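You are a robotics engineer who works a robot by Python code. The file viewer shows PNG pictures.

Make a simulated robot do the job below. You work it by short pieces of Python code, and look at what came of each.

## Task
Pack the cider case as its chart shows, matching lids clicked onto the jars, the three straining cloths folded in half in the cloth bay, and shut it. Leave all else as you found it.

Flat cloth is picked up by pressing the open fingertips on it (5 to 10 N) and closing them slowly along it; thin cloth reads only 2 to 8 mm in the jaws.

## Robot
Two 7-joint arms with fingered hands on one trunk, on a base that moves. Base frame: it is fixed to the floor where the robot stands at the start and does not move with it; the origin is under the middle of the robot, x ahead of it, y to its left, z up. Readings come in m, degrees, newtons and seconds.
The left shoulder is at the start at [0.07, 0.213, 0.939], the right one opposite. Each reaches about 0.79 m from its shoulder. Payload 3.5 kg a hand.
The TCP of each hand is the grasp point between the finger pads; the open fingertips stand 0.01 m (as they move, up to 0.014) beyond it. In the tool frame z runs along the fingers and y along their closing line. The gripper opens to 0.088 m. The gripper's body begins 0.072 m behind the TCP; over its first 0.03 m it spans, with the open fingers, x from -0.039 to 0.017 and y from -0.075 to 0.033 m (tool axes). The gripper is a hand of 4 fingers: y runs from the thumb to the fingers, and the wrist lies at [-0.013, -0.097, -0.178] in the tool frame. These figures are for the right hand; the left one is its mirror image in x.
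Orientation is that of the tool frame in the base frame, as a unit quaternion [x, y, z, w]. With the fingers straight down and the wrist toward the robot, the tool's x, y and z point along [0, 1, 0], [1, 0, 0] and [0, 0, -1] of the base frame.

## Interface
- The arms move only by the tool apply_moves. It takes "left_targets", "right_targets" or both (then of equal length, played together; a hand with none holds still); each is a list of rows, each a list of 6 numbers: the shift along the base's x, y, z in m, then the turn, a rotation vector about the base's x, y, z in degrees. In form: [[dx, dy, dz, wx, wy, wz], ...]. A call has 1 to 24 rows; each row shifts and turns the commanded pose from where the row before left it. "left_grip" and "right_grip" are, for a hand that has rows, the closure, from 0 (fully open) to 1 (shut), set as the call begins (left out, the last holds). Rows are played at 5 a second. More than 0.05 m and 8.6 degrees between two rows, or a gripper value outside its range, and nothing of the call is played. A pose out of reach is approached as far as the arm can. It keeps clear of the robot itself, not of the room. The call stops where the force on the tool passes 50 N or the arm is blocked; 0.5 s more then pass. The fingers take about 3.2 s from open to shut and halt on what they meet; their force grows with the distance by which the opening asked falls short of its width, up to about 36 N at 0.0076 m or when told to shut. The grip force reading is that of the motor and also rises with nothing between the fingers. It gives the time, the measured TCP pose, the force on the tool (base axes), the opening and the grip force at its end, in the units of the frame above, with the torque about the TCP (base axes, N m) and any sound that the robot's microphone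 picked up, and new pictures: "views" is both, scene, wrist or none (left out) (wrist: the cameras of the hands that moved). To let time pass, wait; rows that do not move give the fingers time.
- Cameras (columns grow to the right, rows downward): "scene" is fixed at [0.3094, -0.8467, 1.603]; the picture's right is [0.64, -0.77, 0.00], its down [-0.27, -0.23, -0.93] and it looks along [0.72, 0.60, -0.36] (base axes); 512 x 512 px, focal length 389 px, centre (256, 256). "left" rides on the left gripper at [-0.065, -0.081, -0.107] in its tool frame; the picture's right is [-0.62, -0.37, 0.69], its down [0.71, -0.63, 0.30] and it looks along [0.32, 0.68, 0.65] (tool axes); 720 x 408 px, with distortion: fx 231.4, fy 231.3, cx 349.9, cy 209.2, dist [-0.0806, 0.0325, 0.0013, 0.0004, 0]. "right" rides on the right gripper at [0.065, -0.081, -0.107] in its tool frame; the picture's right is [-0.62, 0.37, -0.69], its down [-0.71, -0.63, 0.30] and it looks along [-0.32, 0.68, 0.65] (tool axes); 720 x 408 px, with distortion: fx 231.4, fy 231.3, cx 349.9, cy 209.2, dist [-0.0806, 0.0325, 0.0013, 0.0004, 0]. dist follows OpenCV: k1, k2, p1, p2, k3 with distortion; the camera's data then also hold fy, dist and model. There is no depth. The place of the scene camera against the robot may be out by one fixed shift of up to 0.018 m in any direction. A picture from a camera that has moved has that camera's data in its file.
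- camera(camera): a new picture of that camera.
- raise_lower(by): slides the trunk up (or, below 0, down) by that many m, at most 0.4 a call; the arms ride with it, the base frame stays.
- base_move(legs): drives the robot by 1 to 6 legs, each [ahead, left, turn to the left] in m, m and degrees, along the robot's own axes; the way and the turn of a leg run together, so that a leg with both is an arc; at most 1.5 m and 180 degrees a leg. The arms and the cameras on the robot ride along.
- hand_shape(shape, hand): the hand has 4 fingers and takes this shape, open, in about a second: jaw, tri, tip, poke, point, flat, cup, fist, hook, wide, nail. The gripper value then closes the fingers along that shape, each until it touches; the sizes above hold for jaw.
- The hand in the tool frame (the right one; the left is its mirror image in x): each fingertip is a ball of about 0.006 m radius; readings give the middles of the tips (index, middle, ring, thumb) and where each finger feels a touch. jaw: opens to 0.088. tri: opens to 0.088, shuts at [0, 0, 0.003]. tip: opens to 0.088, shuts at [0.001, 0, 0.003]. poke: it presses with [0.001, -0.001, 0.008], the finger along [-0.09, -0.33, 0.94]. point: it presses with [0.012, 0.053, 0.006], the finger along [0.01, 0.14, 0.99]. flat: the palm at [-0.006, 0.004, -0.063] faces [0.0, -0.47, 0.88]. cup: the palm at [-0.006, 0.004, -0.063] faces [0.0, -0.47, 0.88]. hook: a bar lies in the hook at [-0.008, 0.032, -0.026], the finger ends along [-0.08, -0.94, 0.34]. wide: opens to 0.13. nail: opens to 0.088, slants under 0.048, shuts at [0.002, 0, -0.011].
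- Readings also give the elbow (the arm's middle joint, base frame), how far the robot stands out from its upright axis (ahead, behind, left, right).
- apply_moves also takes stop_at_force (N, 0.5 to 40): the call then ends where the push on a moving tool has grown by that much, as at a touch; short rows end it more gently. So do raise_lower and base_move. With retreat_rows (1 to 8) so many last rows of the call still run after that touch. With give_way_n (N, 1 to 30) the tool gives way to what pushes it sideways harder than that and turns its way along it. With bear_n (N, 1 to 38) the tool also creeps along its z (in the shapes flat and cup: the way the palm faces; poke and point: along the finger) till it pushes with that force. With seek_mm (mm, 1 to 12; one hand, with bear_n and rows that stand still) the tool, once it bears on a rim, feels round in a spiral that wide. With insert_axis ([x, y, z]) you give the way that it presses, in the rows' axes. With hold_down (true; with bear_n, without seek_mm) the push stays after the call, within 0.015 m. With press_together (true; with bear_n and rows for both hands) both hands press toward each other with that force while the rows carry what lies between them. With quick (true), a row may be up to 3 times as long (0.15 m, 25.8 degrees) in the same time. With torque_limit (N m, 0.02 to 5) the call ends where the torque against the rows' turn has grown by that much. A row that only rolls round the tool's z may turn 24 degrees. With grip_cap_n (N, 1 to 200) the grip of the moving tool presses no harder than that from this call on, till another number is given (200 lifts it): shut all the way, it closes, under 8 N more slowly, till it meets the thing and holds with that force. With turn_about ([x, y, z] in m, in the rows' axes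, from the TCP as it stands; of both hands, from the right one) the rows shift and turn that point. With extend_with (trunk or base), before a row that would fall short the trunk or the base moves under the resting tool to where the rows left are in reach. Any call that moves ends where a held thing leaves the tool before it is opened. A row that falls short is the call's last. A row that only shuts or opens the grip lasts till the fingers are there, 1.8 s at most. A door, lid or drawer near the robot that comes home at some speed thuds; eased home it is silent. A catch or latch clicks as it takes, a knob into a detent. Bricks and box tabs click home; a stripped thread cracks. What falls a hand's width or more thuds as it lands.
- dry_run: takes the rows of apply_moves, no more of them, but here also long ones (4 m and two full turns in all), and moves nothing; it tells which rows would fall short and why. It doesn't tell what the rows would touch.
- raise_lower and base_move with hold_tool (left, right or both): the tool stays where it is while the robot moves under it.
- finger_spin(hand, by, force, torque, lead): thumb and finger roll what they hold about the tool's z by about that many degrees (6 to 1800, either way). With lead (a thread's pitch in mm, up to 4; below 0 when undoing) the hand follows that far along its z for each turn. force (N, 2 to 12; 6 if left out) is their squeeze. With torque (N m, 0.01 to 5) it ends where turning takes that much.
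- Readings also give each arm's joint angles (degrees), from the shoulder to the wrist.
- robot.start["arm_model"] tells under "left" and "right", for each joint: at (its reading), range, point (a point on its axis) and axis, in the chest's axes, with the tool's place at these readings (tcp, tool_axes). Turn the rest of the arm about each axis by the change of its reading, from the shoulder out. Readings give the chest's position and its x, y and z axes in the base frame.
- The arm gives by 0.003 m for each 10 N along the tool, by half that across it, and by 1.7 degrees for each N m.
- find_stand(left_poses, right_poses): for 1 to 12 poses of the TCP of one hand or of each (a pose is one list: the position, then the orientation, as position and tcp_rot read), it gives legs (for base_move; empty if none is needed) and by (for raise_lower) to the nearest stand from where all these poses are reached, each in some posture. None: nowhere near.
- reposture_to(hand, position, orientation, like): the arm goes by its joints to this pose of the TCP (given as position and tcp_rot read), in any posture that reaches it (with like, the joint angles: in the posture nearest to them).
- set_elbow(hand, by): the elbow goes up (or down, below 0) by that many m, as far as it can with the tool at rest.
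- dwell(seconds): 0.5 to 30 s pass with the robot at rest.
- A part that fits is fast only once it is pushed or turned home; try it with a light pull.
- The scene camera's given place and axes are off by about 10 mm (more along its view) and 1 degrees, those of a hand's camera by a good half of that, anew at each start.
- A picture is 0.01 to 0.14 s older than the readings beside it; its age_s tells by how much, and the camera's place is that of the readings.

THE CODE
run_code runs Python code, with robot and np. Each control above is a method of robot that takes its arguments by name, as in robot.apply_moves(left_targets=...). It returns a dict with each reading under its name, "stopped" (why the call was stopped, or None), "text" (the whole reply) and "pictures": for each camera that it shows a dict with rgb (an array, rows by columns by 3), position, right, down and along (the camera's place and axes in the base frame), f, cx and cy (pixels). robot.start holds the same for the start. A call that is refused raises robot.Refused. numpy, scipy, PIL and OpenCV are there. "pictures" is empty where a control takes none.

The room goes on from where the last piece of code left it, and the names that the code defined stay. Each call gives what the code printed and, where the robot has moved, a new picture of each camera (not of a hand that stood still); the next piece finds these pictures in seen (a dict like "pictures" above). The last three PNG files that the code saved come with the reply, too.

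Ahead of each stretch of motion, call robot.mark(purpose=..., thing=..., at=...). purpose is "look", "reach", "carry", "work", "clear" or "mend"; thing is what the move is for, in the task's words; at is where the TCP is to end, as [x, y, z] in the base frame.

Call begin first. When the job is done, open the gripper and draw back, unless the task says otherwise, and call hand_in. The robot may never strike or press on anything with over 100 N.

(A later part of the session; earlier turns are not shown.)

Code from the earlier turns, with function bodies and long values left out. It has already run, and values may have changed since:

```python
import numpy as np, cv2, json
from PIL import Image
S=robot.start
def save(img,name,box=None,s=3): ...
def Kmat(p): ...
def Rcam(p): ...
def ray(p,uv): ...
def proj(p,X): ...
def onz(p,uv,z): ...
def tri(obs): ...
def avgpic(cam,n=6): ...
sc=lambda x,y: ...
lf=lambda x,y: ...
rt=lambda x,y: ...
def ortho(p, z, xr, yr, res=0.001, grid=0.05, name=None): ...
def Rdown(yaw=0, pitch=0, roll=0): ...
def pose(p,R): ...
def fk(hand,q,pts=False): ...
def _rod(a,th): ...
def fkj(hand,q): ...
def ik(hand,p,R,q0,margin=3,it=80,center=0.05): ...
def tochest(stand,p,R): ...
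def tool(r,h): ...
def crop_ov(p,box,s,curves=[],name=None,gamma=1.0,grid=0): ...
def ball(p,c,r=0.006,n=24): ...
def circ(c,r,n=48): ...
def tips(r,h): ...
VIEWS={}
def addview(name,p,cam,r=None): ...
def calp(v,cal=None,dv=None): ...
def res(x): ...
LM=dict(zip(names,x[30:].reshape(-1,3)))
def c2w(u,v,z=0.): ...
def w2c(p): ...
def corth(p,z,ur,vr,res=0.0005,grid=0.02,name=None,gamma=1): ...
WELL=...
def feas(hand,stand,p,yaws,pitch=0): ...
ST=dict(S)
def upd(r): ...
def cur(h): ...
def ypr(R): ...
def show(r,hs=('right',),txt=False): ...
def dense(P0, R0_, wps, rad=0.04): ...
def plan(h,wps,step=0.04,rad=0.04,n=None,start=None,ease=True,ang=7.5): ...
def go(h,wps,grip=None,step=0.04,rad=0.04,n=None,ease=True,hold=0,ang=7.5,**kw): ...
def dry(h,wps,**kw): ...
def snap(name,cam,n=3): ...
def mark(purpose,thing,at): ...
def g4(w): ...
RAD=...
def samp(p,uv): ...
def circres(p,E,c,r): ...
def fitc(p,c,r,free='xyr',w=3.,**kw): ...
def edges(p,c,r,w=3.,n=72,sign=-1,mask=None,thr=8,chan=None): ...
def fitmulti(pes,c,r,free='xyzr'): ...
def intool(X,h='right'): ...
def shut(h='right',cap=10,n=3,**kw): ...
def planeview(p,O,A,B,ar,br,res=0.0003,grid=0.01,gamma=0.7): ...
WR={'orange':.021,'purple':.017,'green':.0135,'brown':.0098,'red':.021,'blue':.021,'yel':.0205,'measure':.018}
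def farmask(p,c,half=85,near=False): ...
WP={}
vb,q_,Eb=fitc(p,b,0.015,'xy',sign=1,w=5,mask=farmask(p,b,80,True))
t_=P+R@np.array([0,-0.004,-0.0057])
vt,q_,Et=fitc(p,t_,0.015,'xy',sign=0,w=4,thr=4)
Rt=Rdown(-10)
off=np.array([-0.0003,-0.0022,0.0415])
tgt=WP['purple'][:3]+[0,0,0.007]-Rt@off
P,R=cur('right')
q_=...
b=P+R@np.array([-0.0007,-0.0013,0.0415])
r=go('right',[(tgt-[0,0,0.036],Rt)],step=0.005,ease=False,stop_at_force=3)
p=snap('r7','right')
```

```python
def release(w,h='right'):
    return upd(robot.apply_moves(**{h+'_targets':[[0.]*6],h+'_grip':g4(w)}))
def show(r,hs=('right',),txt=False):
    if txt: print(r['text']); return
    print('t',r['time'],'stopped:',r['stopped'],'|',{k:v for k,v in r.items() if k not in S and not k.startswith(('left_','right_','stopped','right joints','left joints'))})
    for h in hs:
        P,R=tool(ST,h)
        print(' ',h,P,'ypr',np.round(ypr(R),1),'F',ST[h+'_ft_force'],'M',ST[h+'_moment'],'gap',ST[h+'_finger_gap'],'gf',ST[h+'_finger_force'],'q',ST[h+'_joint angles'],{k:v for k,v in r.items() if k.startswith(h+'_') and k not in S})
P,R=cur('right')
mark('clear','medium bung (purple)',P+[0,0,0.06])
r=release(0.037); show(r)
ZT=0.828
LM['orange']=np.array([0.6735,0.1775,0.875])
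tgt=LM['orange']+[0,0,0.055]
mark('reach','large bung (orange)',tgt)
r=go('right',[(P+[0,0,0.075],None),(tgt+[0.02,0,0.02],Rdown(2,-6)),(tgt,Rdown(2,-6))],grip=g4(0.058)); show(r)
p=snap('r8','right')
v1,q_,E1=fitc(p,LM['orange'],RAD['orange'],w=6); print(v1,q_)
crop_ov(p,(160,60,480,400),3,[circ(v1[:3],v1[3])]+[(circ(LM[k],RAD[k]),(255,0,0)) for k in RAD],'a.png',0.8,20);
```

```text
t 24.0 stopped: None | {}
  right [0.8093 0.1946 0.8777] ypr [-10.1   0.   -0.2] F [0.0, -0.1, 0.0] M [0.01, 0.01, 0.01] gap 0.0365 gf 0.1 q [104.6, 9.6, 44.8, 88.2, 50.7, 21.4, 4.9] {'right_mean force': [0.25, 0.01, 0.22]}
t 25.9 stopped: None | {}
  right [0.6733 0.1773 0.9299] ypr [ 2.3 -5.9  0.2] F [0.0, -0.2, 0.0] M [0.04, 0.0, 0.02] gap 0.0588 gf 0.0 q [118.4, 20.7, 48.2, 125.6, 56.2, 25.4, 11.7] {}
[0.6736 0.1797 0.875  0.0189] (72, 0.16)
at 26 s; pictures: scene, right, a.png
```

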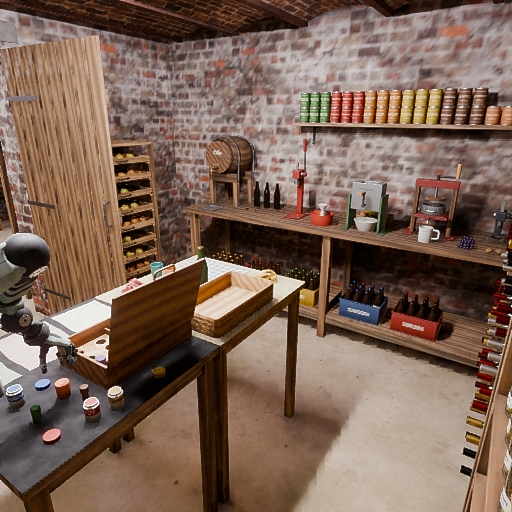

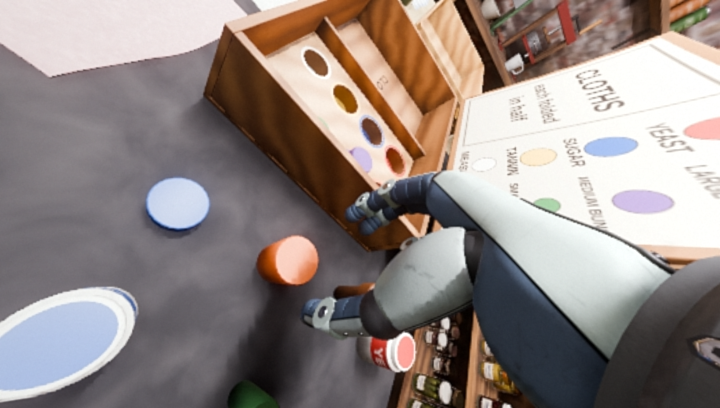

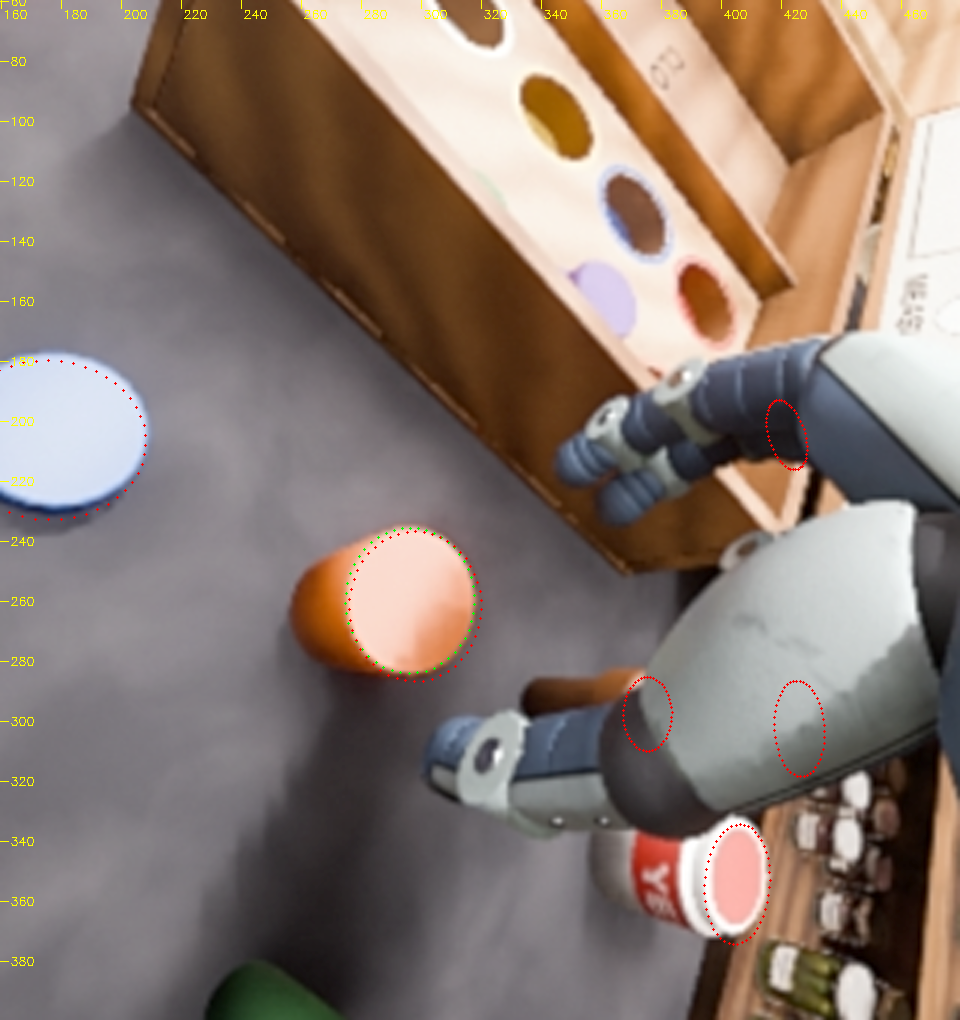

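```python
OFF=np.array([0.0003,-0.0035,0])
def pick(name,c,Rt,depth=0.006,cap=10,vn=None,step=0.025):
    tgt=np.array(c[:3])-[0,0,depth]-Rt@OFF
    mark('reach',name,tgt)
    r=go('right',[(tgt,Rt)],step=step)
    r=shut(cap=cap,n=1)
    if abs(ST['right_finger_force'])<0.6*cap: r=shut(cap=cap,n=1)
    show(r); print(ST['right_fingertips'])
    if vn: return snap(vn,'right')
p=pick('large bung (orange)',v1,Rdown(2,-6),0.0065,vn='r9')
P,R=cur('right'); Pg=P.copy()
vt,q_,E=fitc(p,v1[:3],v1[3],'xy',sign=0,w=4,thr=4); print(vt,q_,intool(vt))
im1=crop_ov(p,(260,200,400,320),5,[circ(vt[:3],vt[3]),circ(np.r_[vt[:2],ZT],vt[3])],None,0.8,20)
inh=intool(np.r_[vt[:2],ZT])
WP['orange']=np.r_[c2w(0.0518,0.0417,0.86),0.021]
tgt=WP['orange'][:3]+[0,0,0.012]-R@inh
mark('carry','large bung (orange)',tgt-[0,0,0.035])
r=go('right',[(np.r_[P[:2],0.975],None),(np.r_[tgt[:2],0.975],None),(tgt,None)],rad=0.03); show(r)
p=snap('r10','right'); P,R=cur('right')
for k in ['green','blue','yel']:
    v,q_,E=fitc(p,WP[k][:3],WP[k][3],'xy',sign=1,thr=3,w=4); print(k,w2c(v),q_)
im2=crop_ov(p,(260,200,400,320),5,[circ(P+R@inh,vt[3]),(circ(WP['orange'][:3],0.021),(255,0,0))],None,0.8,20)
Image.fromarray(np.hstack([im1,im2])).save('a.png')
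```

```text
t 29.1 stopped: None | {}
  right [0.677  0.1798 0.8682] ypr [ 1.7 -6.   0.1] F [0.0, 0.2, 0.4] M [-0.01, 0.05, 0.01] gap 0.0318 gf 7.1 q [108.7, 17.3, 44.0, 118.8, 51.1, 32.5, 9.0] {'right_mean force': [0.26, -0.05, 0.26], 'right_touch': [[0.0065, 0.016, 0.0044], [-0.0057, 0.0162, 0.0039], None, [-0.0012, -0.022, 0.0027]]}
[[0.0063, 0.0189, 0.0044], [-0.0064, 0.0206, 0.0032], [-0.0212, -0.0064, -0.0497], [-0.0002, -0.0264, 0.003]]
[0.6705 0.1801 0.875  0.0189] (48, 0.2) [ 0.0005 -0.0072 -0.0061]
t 31.4 stopped: None | {}
  right [0.8205 0.1399 0.9119] ypr [ 2.  -5.9  0.2] F [0.1, 0.3, -0.4] M [0.0, 0.02, 0.0] gap 0.0323 gf 6.5 q [110.4, 24.1, 44.5, 90.8, 41.9, 11.3, -20.0] {'right_touch': [[0.0056, 0.0152, 0.0042], [-0.0074, 0.0176, 0.0032], None, [-0.0011, -0.0222, 0.0026]]}
green [0.0527 0.15   0.86   0.0133] (72, 0.16)
blue [0.1307 0.0957 0.86   0.0202] (72, 0.12)
yel [0.1308 0.1502 0.86   0.0205] (72, 0.09)
at 31 s; pictures: scene, right, a.png
```

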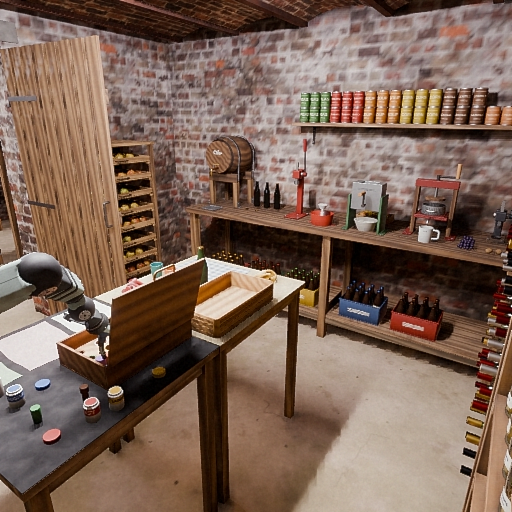

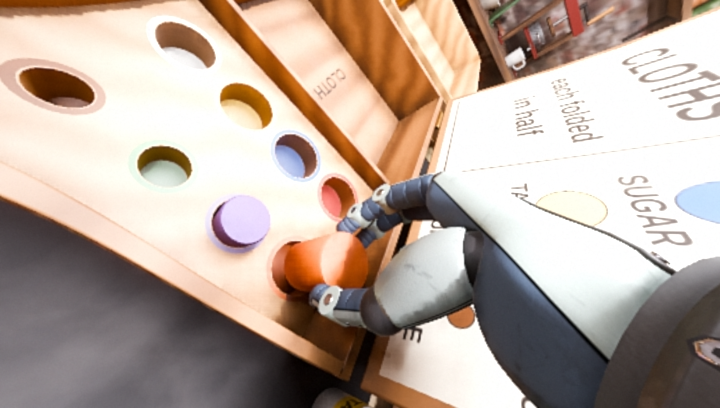

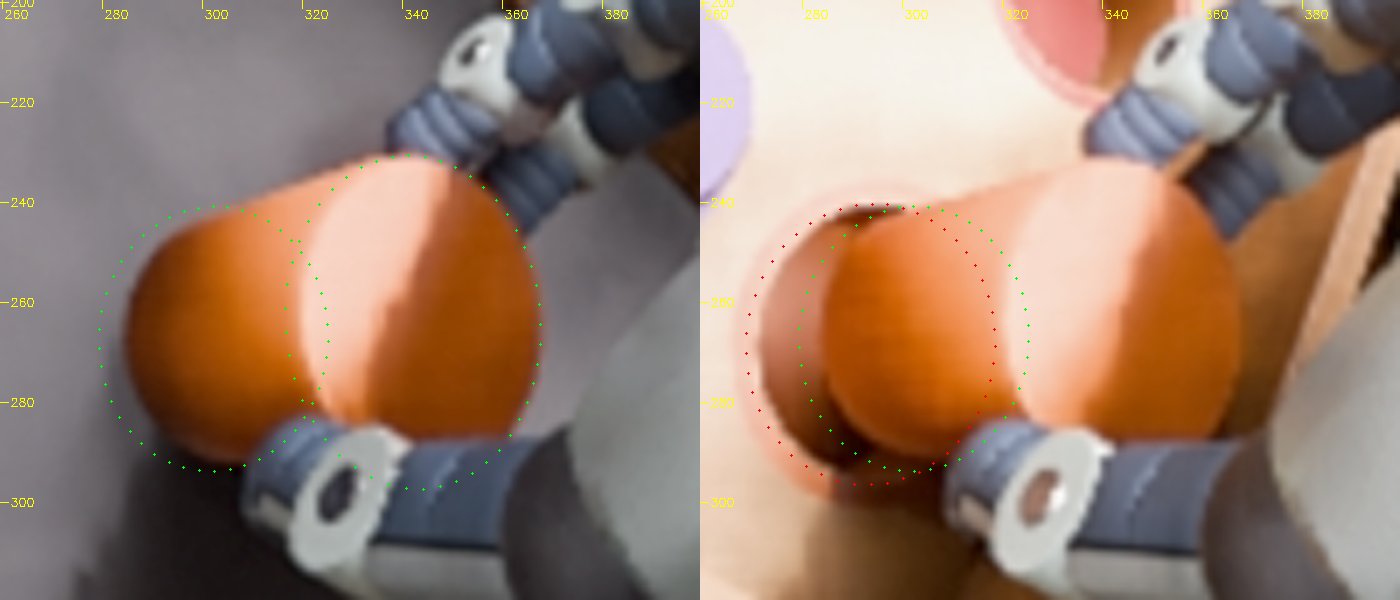

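```python
P,R=cur('right')
r=go('right',[(P+[0,-0.001,-0.008],None),(P+[0,-0.001,-0.04],None)],step=0.005,ease=False,stop_at_force=3); show(r)
p=snap('r11','right'); crop_ov(p,(200,160,440,380),5,[],'a.png',0.8,20);
```

```text
t 33.9 stopped: stopped in row 9 (right hand): the force on the tool changed by as much as was asked; the commanded pose now lies on the row's line, as far along as the tool got | {}
  right [0.821  0.1402 0.8767] ypr [ 2.  -5.8  0.1] F [0.0, 0.0, 0.4] M [0.03, -0.01, 0.03] gap 0.0323 gf 7.8 q [105.7, 22.7, 42.9, 88.0, 38.3, 13.4, -20.7] {'right_touch': [[0.0048, 0.0161, 0.0037], [-0.0078, 0.0176, 0.0028], None, [0.0, -0.0222, 0.0019]]}
at 34 s; pictures: scene, right, a.png
```

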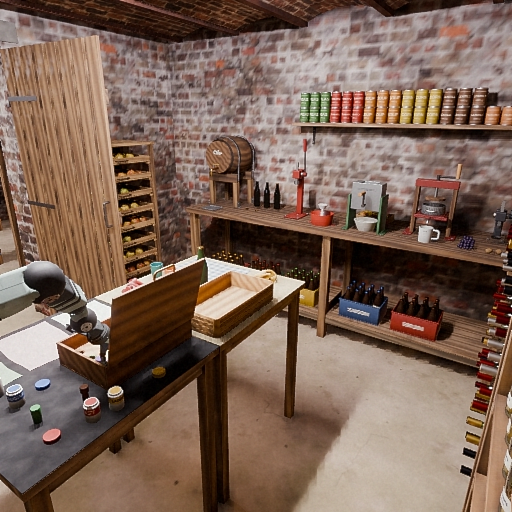

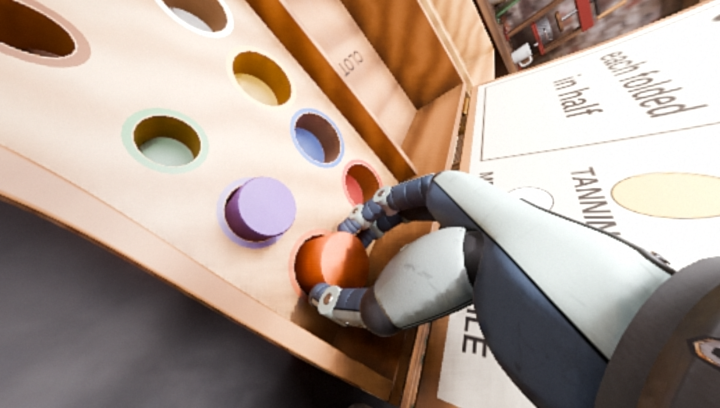

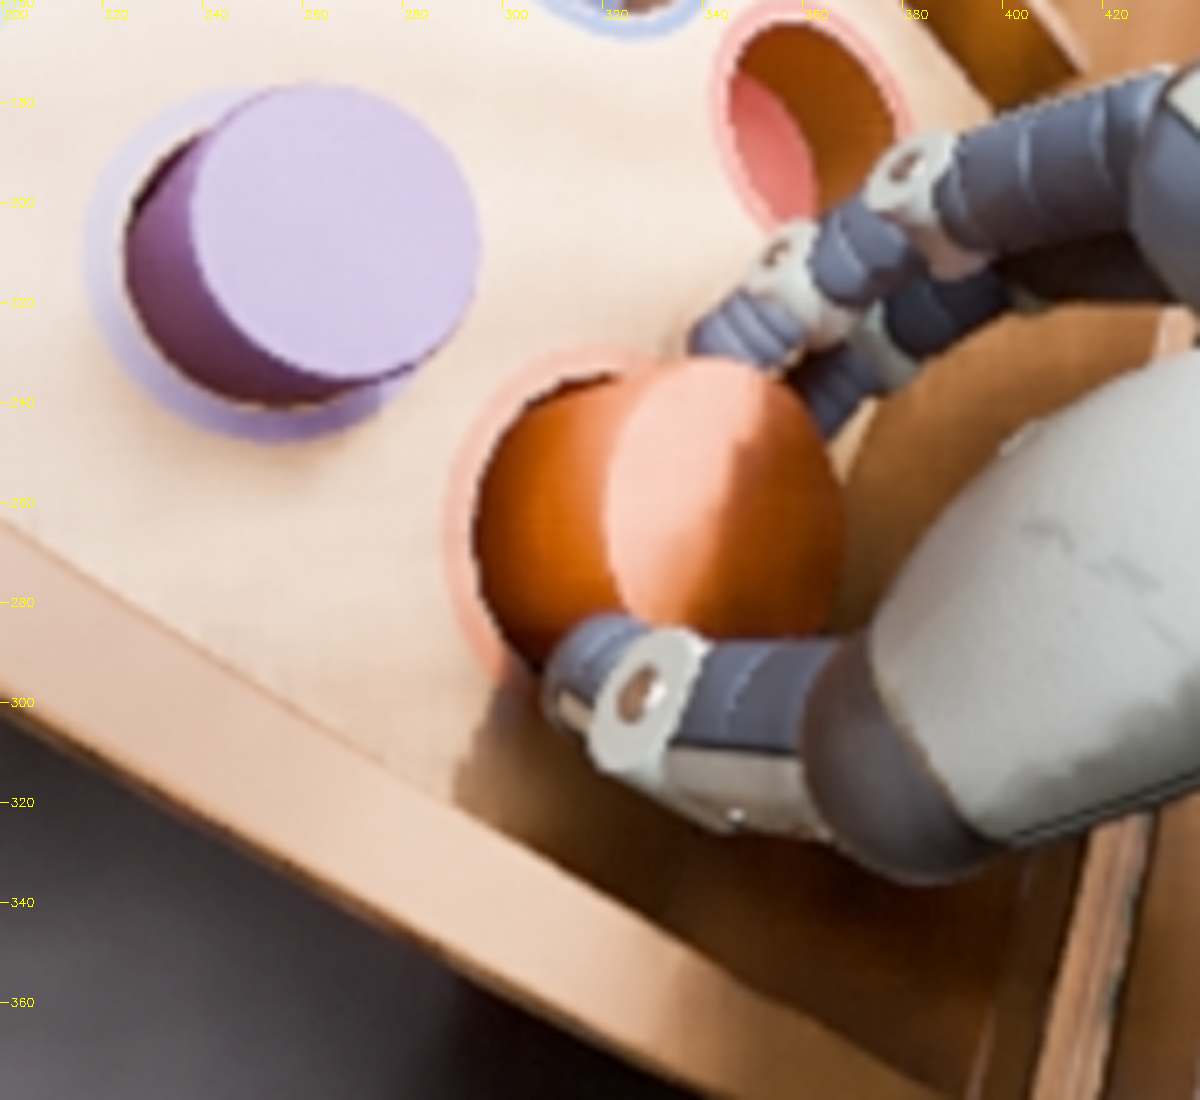

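```python
P,R=cur('right')
mark('clear','large bung (orange)',P+[0,0,0.06])
r=release(0.044); show(r)
LM['brown']=np.array([0.701,0.0985,0.884])
tgt=LM['brown']+[0.002,0,0.05]
mark('reach','spile',tgt)
r=go('right',[(P+[0,0.003,0.08],None),(tgt+[0.02,0.01,0.02],Rdown(10)),(tgt,Rdown(10))],grip=g4(0.042)); show(r)
p=snap('r12','right')
v1,q_,E1=fitc(p,LM['brown'],RAD['brown'],w=6); print(v1,q_)
crop_ov(p,(200,160,440,380),5,[circ(v1[:3],v1[3]),circ(np.r_[v1[:2],ZT],0.008)]+[(circ(LM[k],RAD[k]),(255,0,0)) for k in RAD],'a.png',0.8,20);
```

```text
t 35.1 stopped: None | {}
  right [0.8203 0.139  0.8759] ypr [ 2.  -5.8  0.1] F [0.1, 0.1, 0.1] M [0.0, 0.02, 0.01] gap 0.0426 gf 0.2 q [105.7, 22.9, 42.8, 88.1, 38.2, 13.6, -20.8] {'right_mean force': [0.17, 0.24, 0.62]}
t 37.4 stopped: None | {}
  right [0.7039 0.0987 0.9347] ypr [ 9.8 -0.2 -0.1] F [0.3, 0.0, 0.1] M [0.0, 0.05, 0.01] gap 0.0417 gf 0.1 q [122.6, 42.5, 38.4, 127.5, 41.0, 31.9, -22.3] {}
[0.6995 0.0982 0.884  0.0107] (72, 0.14)
at 37 s; pictures: scene, right, a.png
```

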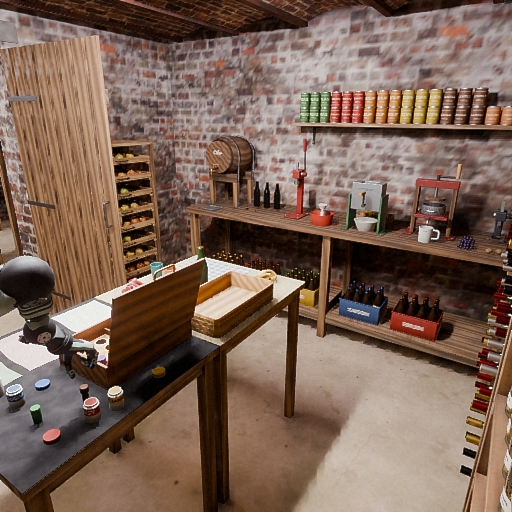

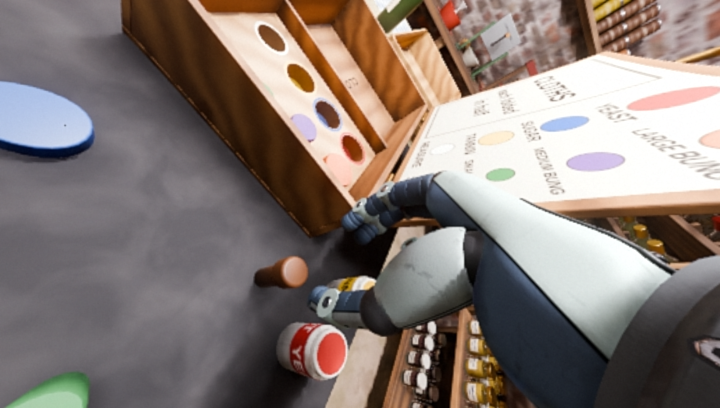

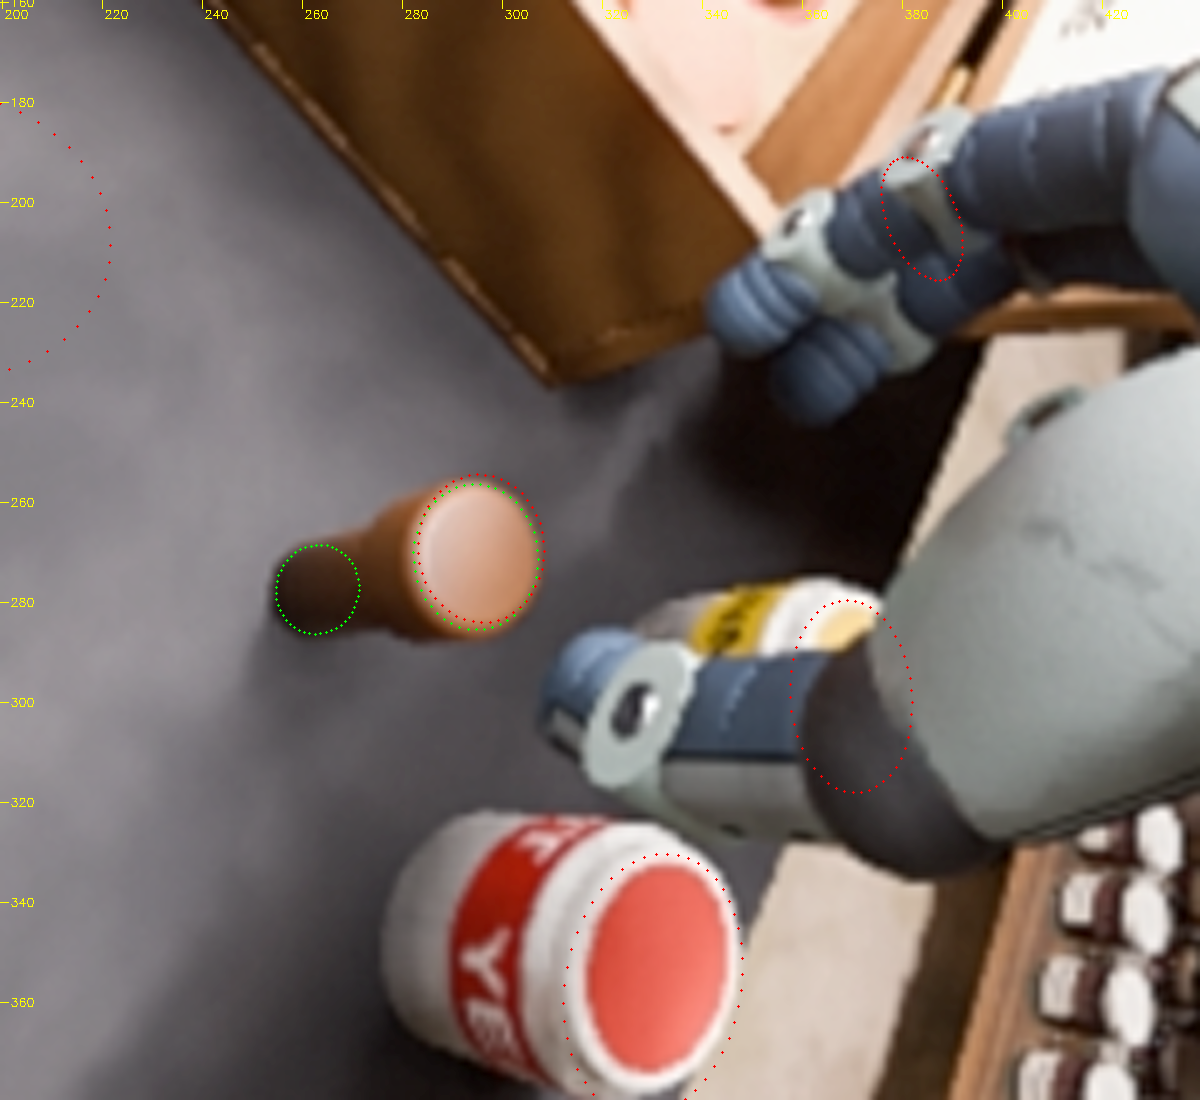

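```python
OFF=np.array([0.0003,-0.003,0])
p=pick('spile',v1,Rdown(10),0.004,vn='r13')
P,R=cur('right')
vt,q_,E=fitc(p,v1[:3],v1[3],'xy',sign=0,w=4,thr=4); print(vt,q_,intool(vt))
im1=crop_ov(p,(260,200,400,320),5,[circ(vt[:3],vt[3]),circ(np.r_[vt[:2],ZT],0.008)],None,0.8,20)
inh=intool(np.r_[vt[:2],ZT])
tgt=WP['brown'][:3]+[0,0,0.010]-R@inh
if ST['right_finger_gap']>0.012:
    mark('carry','spile',tgt-[0,0,0.035])
    r=go('right',[(np.r_[P[:2],0.99],None),(np.r_[tgt[:2],0.99],None),(tgt,None)],rad=0.035); show(r)
p=snap('r14','right'); P,R=cur('right')
im2=crop_ov(p,(260,200,400,320),5,[circ(P+R@inh,0.008),(circ(WP['brown'][:3],0.0098),(255,0,0)),(circ(WP['brown'][:3],0.0135),(255,0,0))],None,0.8,20)
Image.fromarray(np.hstack([im1,im2])).save('a.png')
```

```text
t 40.6 stopped: None | {}
  right [0.7019 0.0985 0.8803] ypr [ 9.8 -0.2 -0.1] F [0.0, 0.0, -0.2] M [0.02, -0.03, 0.0] gap 0.0162 gf 7.0 q [112.8, 41.1, 35.9, 123.3, 32.1, 38.7, -28.2] {'right_mean force': [0.08, -0.15, 0.16], 'right_touch': [[0.0059, 0.0086, 0.0047], [-0.0052, 0.0096, 0.0032], None, [0.0, -0.012, 0.0037]]}
[[0.007, 0.0129, 0.0038], [-0.007, 0.0129, 0.0032], [-0.0216, -0.0065, -0.0512], [-0.0001, -0.0161, 0.002]]
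[0.6995 0.0977 0.884  0.0107] (64, 0.33) [-0.0004 -0.0025 -0.0037]
t 43.3 stopped: None | {}
  right [0.7968 0.3056 0.9217] ypr [ 9.8 -0.1 -0.1] F [-0.3, -0.1, -0.4] M [0.02, -0.04, 0.0] gap 0.0169 gf 7.1 q [108.9, 0.5, 49.2, 84.9, 45.5, 14.6, -8.2] {'right_touch': [[0.0048, 0.009, 0.0023], [-0.005, 0.0088, 0.003], None, [-0.0005, -0.0129, 0.0038]]}
at 43 s; pictures: scene, right, a.png
```

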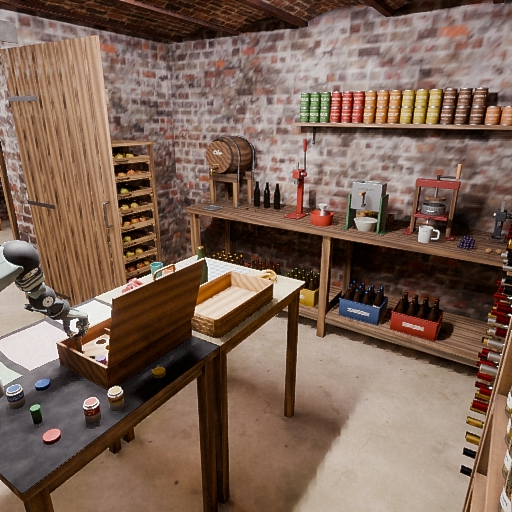

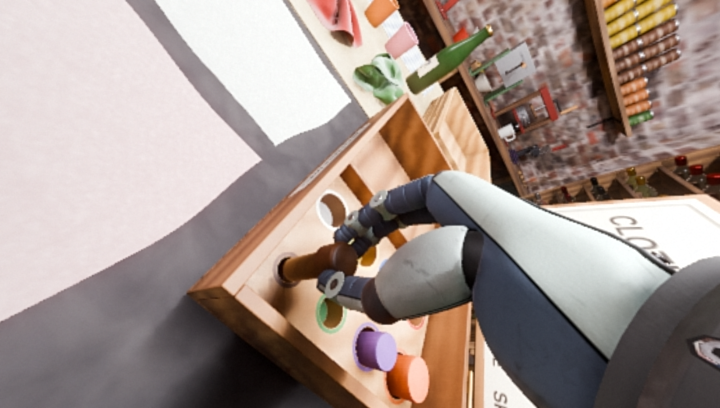

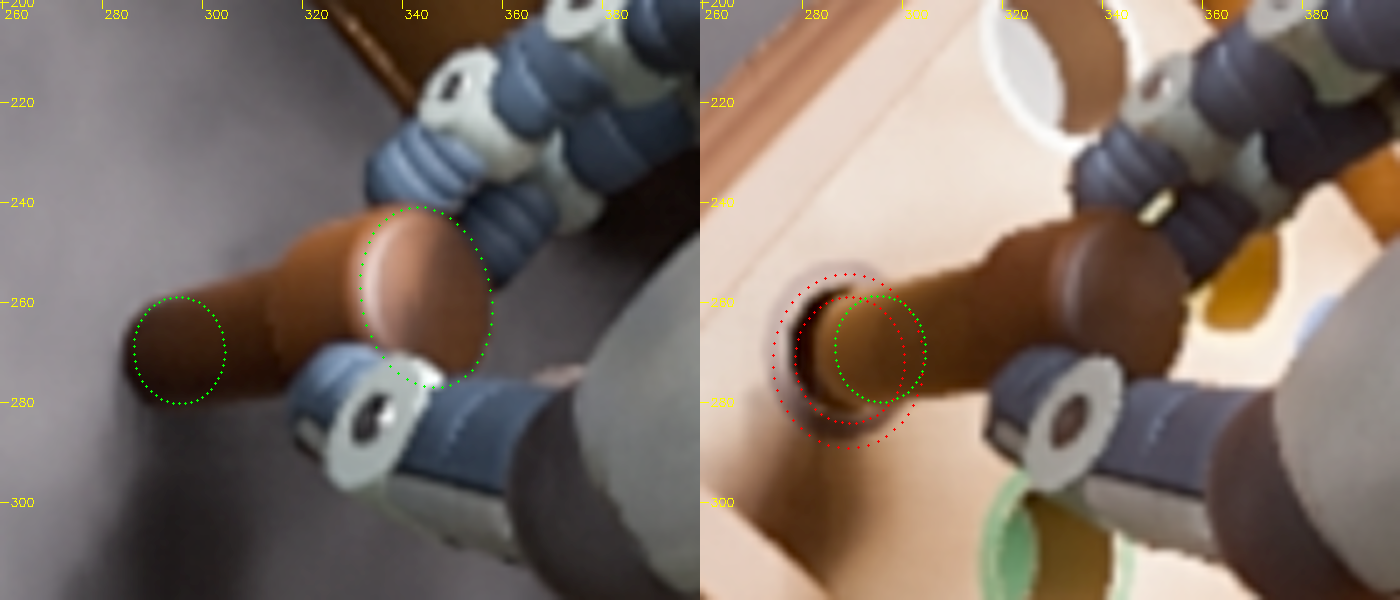

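```python
p=calp('r14'); P,R=cur('right')
b=P+R@inh
v13=fitc(calp('r13'),np.r_[vt[:2],ZT],0.0082,'xy',sign=1,w=4,thr=2,mask=farmask(p,b,85,True)); print(v13[:2],VIEWS['r13']['R'].T@(v13[0][:3]-VIEWS['r13']['P']))
b0=onz(p,(291.5,270),b[2])
vb,q_,Eb=fitc(p,b0,0.0082,'xy',sign=0,w=2,thr=2,mask=farmask(p,b,85,True)); print('bottom',vb,q_,intool(vb))
w0=onz(p,(288,269.5),0.86)
vw,q_,Ew=fitc(p,w0,0.0098,'xy',sign=1,w=2,thr=3,mask=farmask(p,w0,70,True)); print('well',vw,q_,WP['brown'])
vw2,q_,Ew=fitc(p,w0,0.0137,'xy',sign=1,w=2,thr=2,mask=farmask(p,w0,100,True)); print('well ring',vw2,q_)
for k in ['green','measure']:
    v,q_,E=fitc(p,WP[k][:3],WP[k][3],'xy',sign=1,thr=3,w=4); print(k,v-WP[k],q_)
crop_ov(p,(265,240,345,300),14,[circ(vb[:3],vb[3]),(circ(vw[:3],0.0098),(255,0,0)),(circ(vw2[:3],0.0137),(0,0,255))],'a.png',0.7,10);
```

```text
(array([0.6975, 0.0984, 0.828 , 0.0082]), (34, 0.12)) [ 0.0008 -0.0042  0.0523]
bottom [0.7919 0.3072 0.8694 0.0082] (33, 0.2) [ 0.0025 -0.0044  0.0523]
well [0.7946 0.3064 0.86   0.0098] (28, 0.16) [0.7942 0.3043 0.86   0.0098]
well ring [0.7943 0.3065 0.86   0.0137] (40, 0.2)
green [0.0006 0.0025 0.     0.    ] (59, 0.27)
measure [-0.0004  0.0026  0.      0.    ] (68, 0.19)
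at 43 s; pictures: a.png
```

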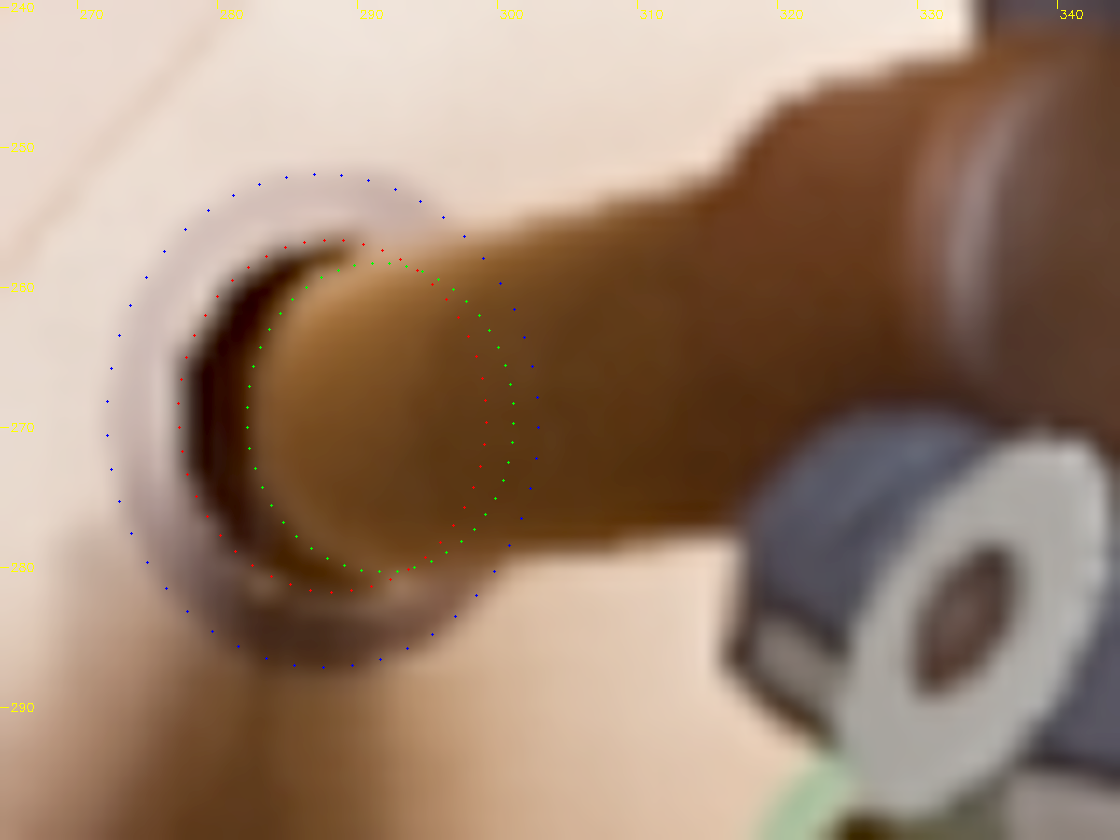

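```python
d=np.r_[(vw[:2]+vw2[:2])/2-vb[:2],0]; print(d)
r=go('right',[(P+d+[0,0,-0.005],None),(P+d+[0,0,-0.039],None)],step=0.005,rad=0.002,ease=False,stop_at_force=3); show(r)
p=snap('r15','right'); crop_ov(p,(240,190,400,340),6,[],'a.png',0.8,20);
```

```text
[ 0.0025 -0.0008  0.    ]
t 45.5 stopped: stopped in row 8 (right hand): the force on the tool changed by as much as was asked; the commanded pose now lies on the row's line, as far along as the tool got | {}
  right [0.7997 0.3055 0.8883] ypr [ 9.8 -0.1 -0.1] F [-0.1, 0.3, 1.0] M [-0.02, 0.01, 0.0] gap 0.0167 gf 8.4 q [104.5, -0.8, 46.7, 81.6, 42.4, 16.4, -9.3] {'right_touch': [[0.0066, 0.0083, 0.0026], [-0.0062, 0.0085, 0.0031], None, [0.0001, -0.0133, 0.0029]]}
at 46 s; pictures: scene, right, a.png
```

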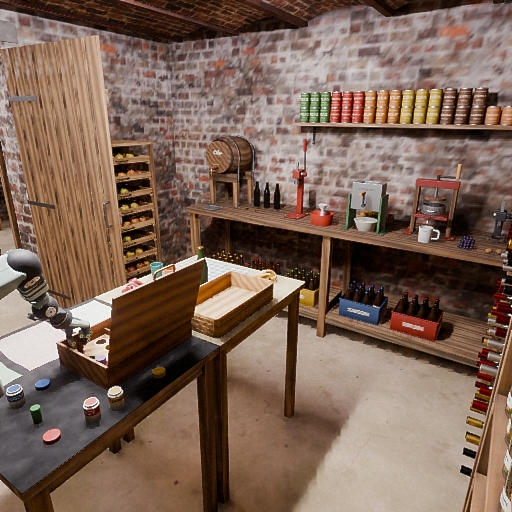

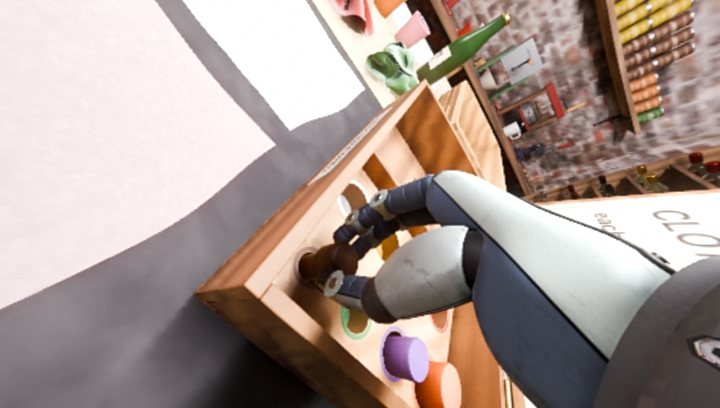

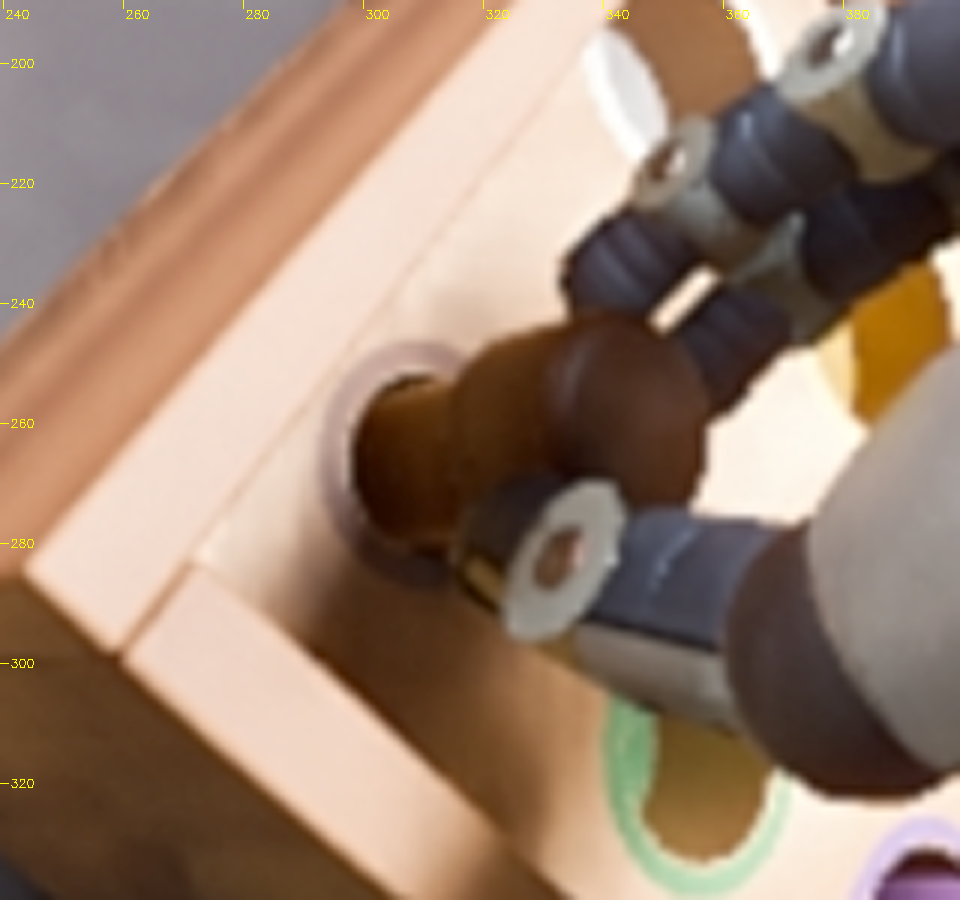

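```python
def dry(h,wps,**kw):
    rows=plan(h,wps,**kw); t=robot.dry_run(**{h+'_targets':rows[:24]})['text']; ok=t.startswith('every row')
    if not ok: print(len(rows),t)
    return ok
P,R=cur('right')
mark('clear','spile',P+[0,0,0.06])
r=release(0.031); show(r)
LM['green']=np.array([0.581,0.1295,0.873])
tgt=LM['green']+[0.002,0.002,0.05]
for yaw in [20,30,40,50,60]:
    Rt=Rdown(yaw); W=[(P+[0,0,0.07],None),(tgt+[0.02,0.01,0.025],Rt),(tgt,Rt)]
    ok=dry('right',W+[(tgt-[0,0,0.056],Rt)]); print(yaw,ok)
    if ok: break
```

```text
t 46.9 stopped: None | {}
  right [0.7994 0.3054 0.8882] ypr [ 9.8 -0.1 -0.1] F [0.2, 0.0, -0.1] M [0.0, 0.02, 0.0] gap 0.03 gf 0.0 q [104.5, -0.8, 46.6, 81.6, 42.4, 16.4, -9.3] {'right_mean force': [0.11, -0.09, 0.29]}
11 right hand would fall short: row 8, 9 (row 8: joint 4 at its end (1 is at the shoulder); short by 0.007 m and 0.0 degrees; another posture of the arm reaches the last pose; with extend_with the robot looks for a place from which the rows are in reach)
right fingertips at the last pose, as now bent (base frame): [[0.6, 0.144, 0.864], [0.605, 0.13, 0.865], [0.585, 0.109, 0.915], [0.561, 0.123, 0.865]]
20 False
11 right hand would fall short: row 9 (row 9: joint 4 at its end (1 is at the shoulder); short by 0.039 m and 1.0 degrees; another posture of the arm reaches the last pose; with extend_with the robot looks for a place from which the rows are in reach)
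right fingertips at the last pose, as now bent (base frame): [[0.598, 0.147, 0.864], [0.605, 0.134, 0.865], [0.588, 0.109, 0.915], [0.563, 0.119, 0.864]]
30 False
11 right hand would fall short: row 9 (row 9: joint 4 at its end (1 is at the shoulder); short by 0.017 m and 1.0 degrees; another posture of the arm reaches the last pose; with extend_with the robot looks for a place from which the rows are in reach)
right fingertips at the last pose, as now bent (base frame): [[0.594, 0.15, 0.864], [0.604, 0.138, 0.865], [0.592, 0.11, 0.915], [0.565, 0.116, 0.864]]
40 False
50 True
at 47 s; pictures: scene, right
```

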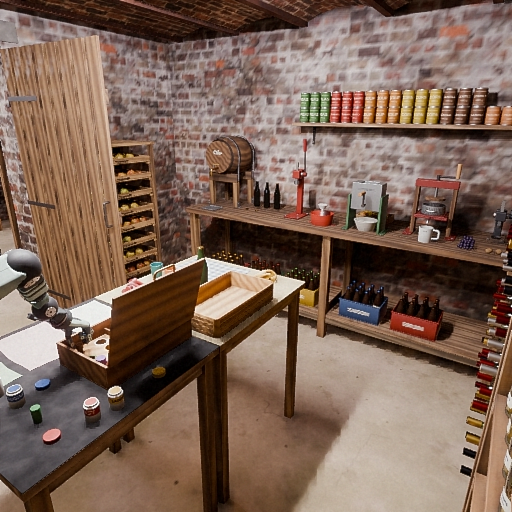

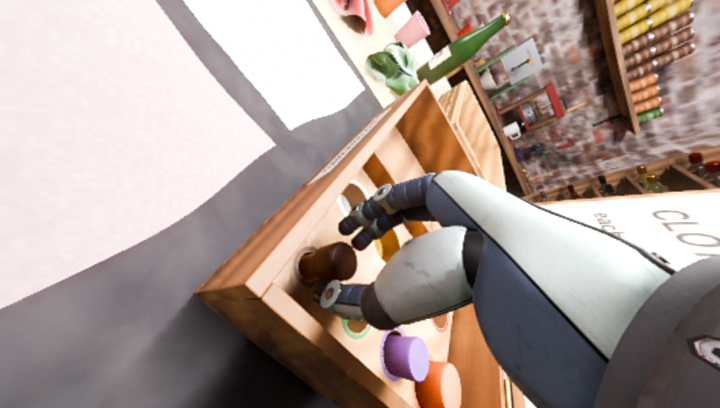

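```python
r=upd(robot.raise_lower(by=0.04)); P,R=cur('right')
for yaw in [10,20,35,50]:
    Rt=Rdown(yaw); W=[(P+[0,0,0.035],None),(tgt+[0.03,0.02,0.025],Rt),(tgt,Rt)]
    ok=dry('right',W+[(tgt-[0,0,0.056],Rt)]); print(yaw,ok)
    if ok: break
mark('reach','small bung (green)',tgt)
r=go('right',W,grip=g4(0.044)); show(r)
p=snap('r16','right')
v1,q_,E1=fitc(p,LM['green'],RAD['green'],w=7); print(v1,q_)
crop_ov(p,(200,160,440,380),5,[circ(v1[:3],v1[3]),circ(np.r_[v1[:2],ZT],0.011)],'a.png',0.8,20);
```

```text
10 True
t 50.4 stopped: None | {'right hand out of reach, approached as far as the arm can': 'row 9 (row 9: joint 4 at its end (1 is at the shoulder); short by 0.01 m and 0.0 degrees)'}
  right [0.591  0.1357 0.9288] ypr [10.2 -0.1  0.2] F [0.0, 0.3, 0.2] M [-0.03, 0.02, -0.01] gap 0.042 gf 0.1 q [106.3, 24.4, 44.7, 144.1, 66.9, 55.4, 21.5] {}
[0.5797 0.1295 0.873  0.0115] (68, 0.13)
at 50 s; pictures: scene, right, left, a.png
```

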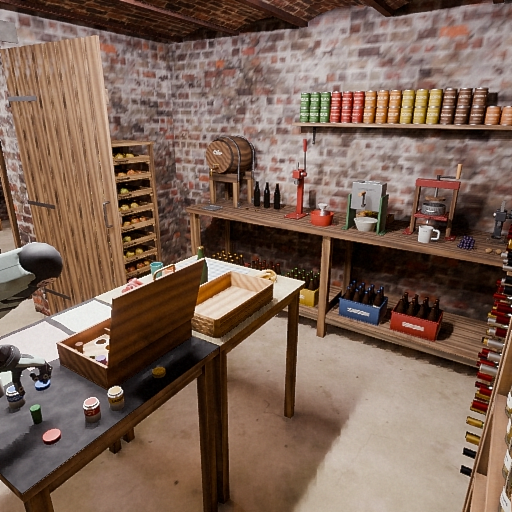

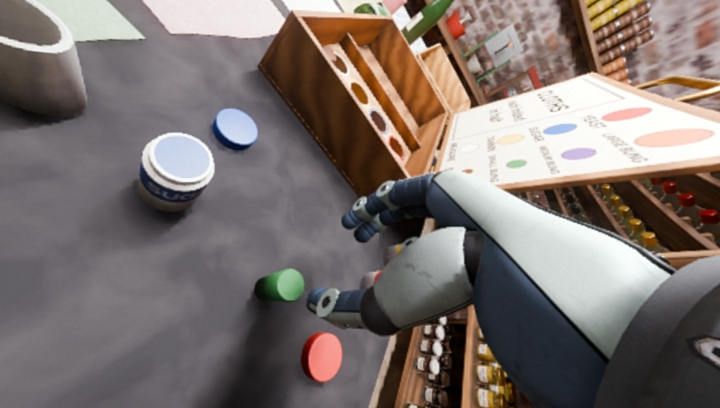

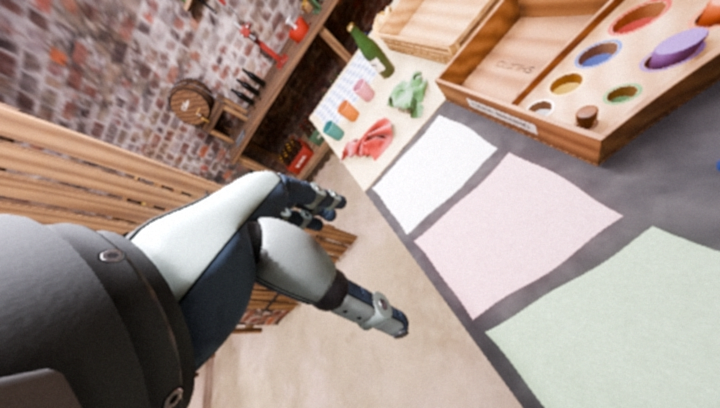

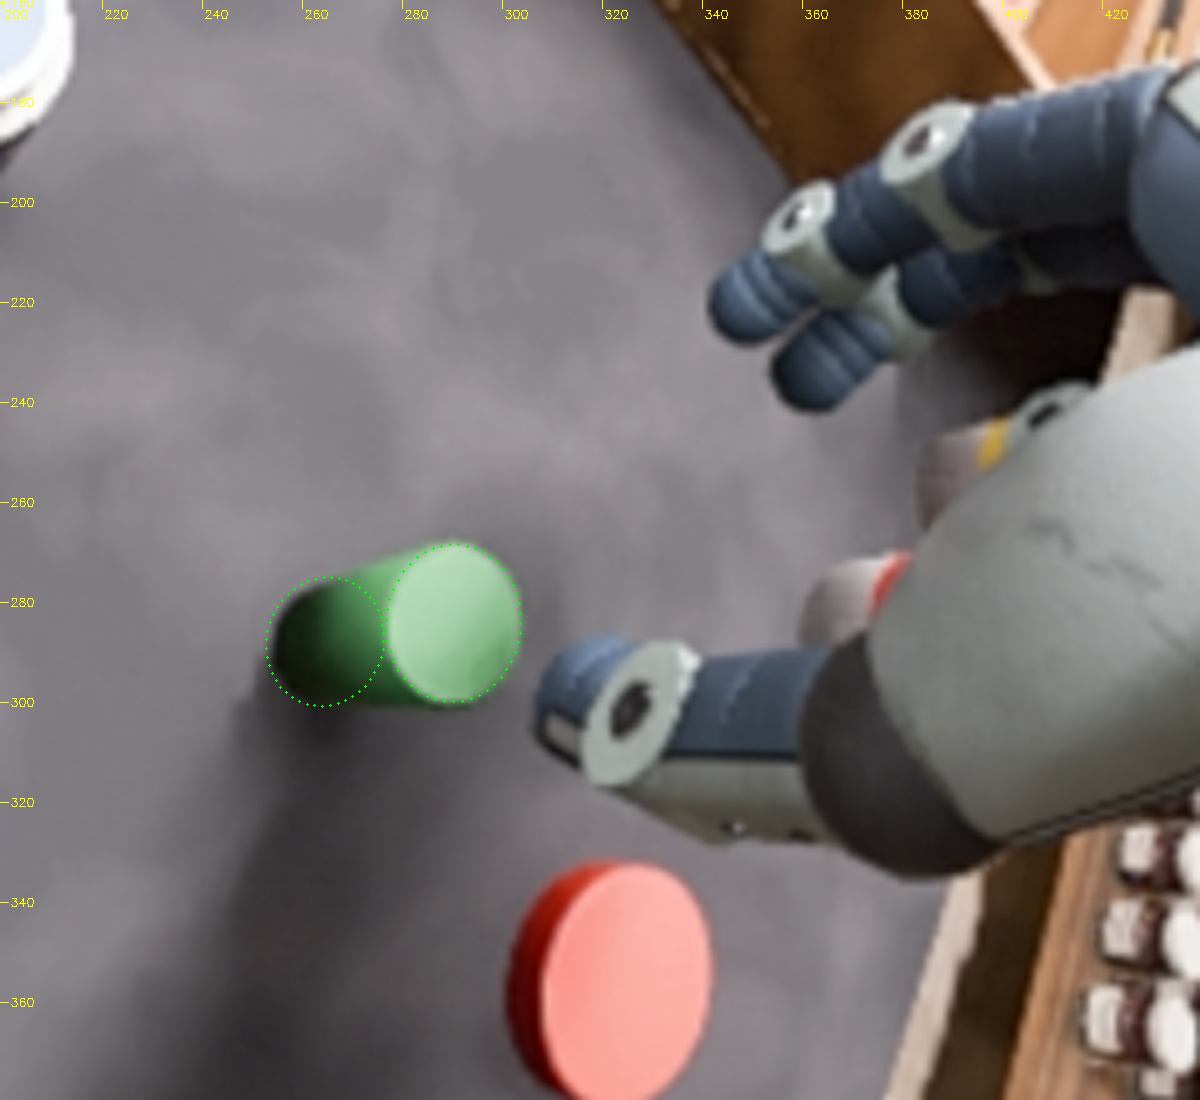

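```python
print(robot.dry_run(right_targets=[[0,0,-0.03,0,0,0]])['text']); print(tips(ST,'right')-[0,0,0.03])
```

```text
every row is in reach
right fingertips at the last pose, as now bent (base frame): [[0.617, 0.147, 0.894], [0.619, 0.133, 0.894], [0.588, 0.113, 0.945], [0.562, 0.13, 0.895]]
[[0.6171 0.1475 0.8949]
 [0.6197 0.1342 0.8945]
 [0.5886 0.1136 0.9459]
 [0.5626 0.1307 0.8961]]
at 50 s; pictures: scene
```

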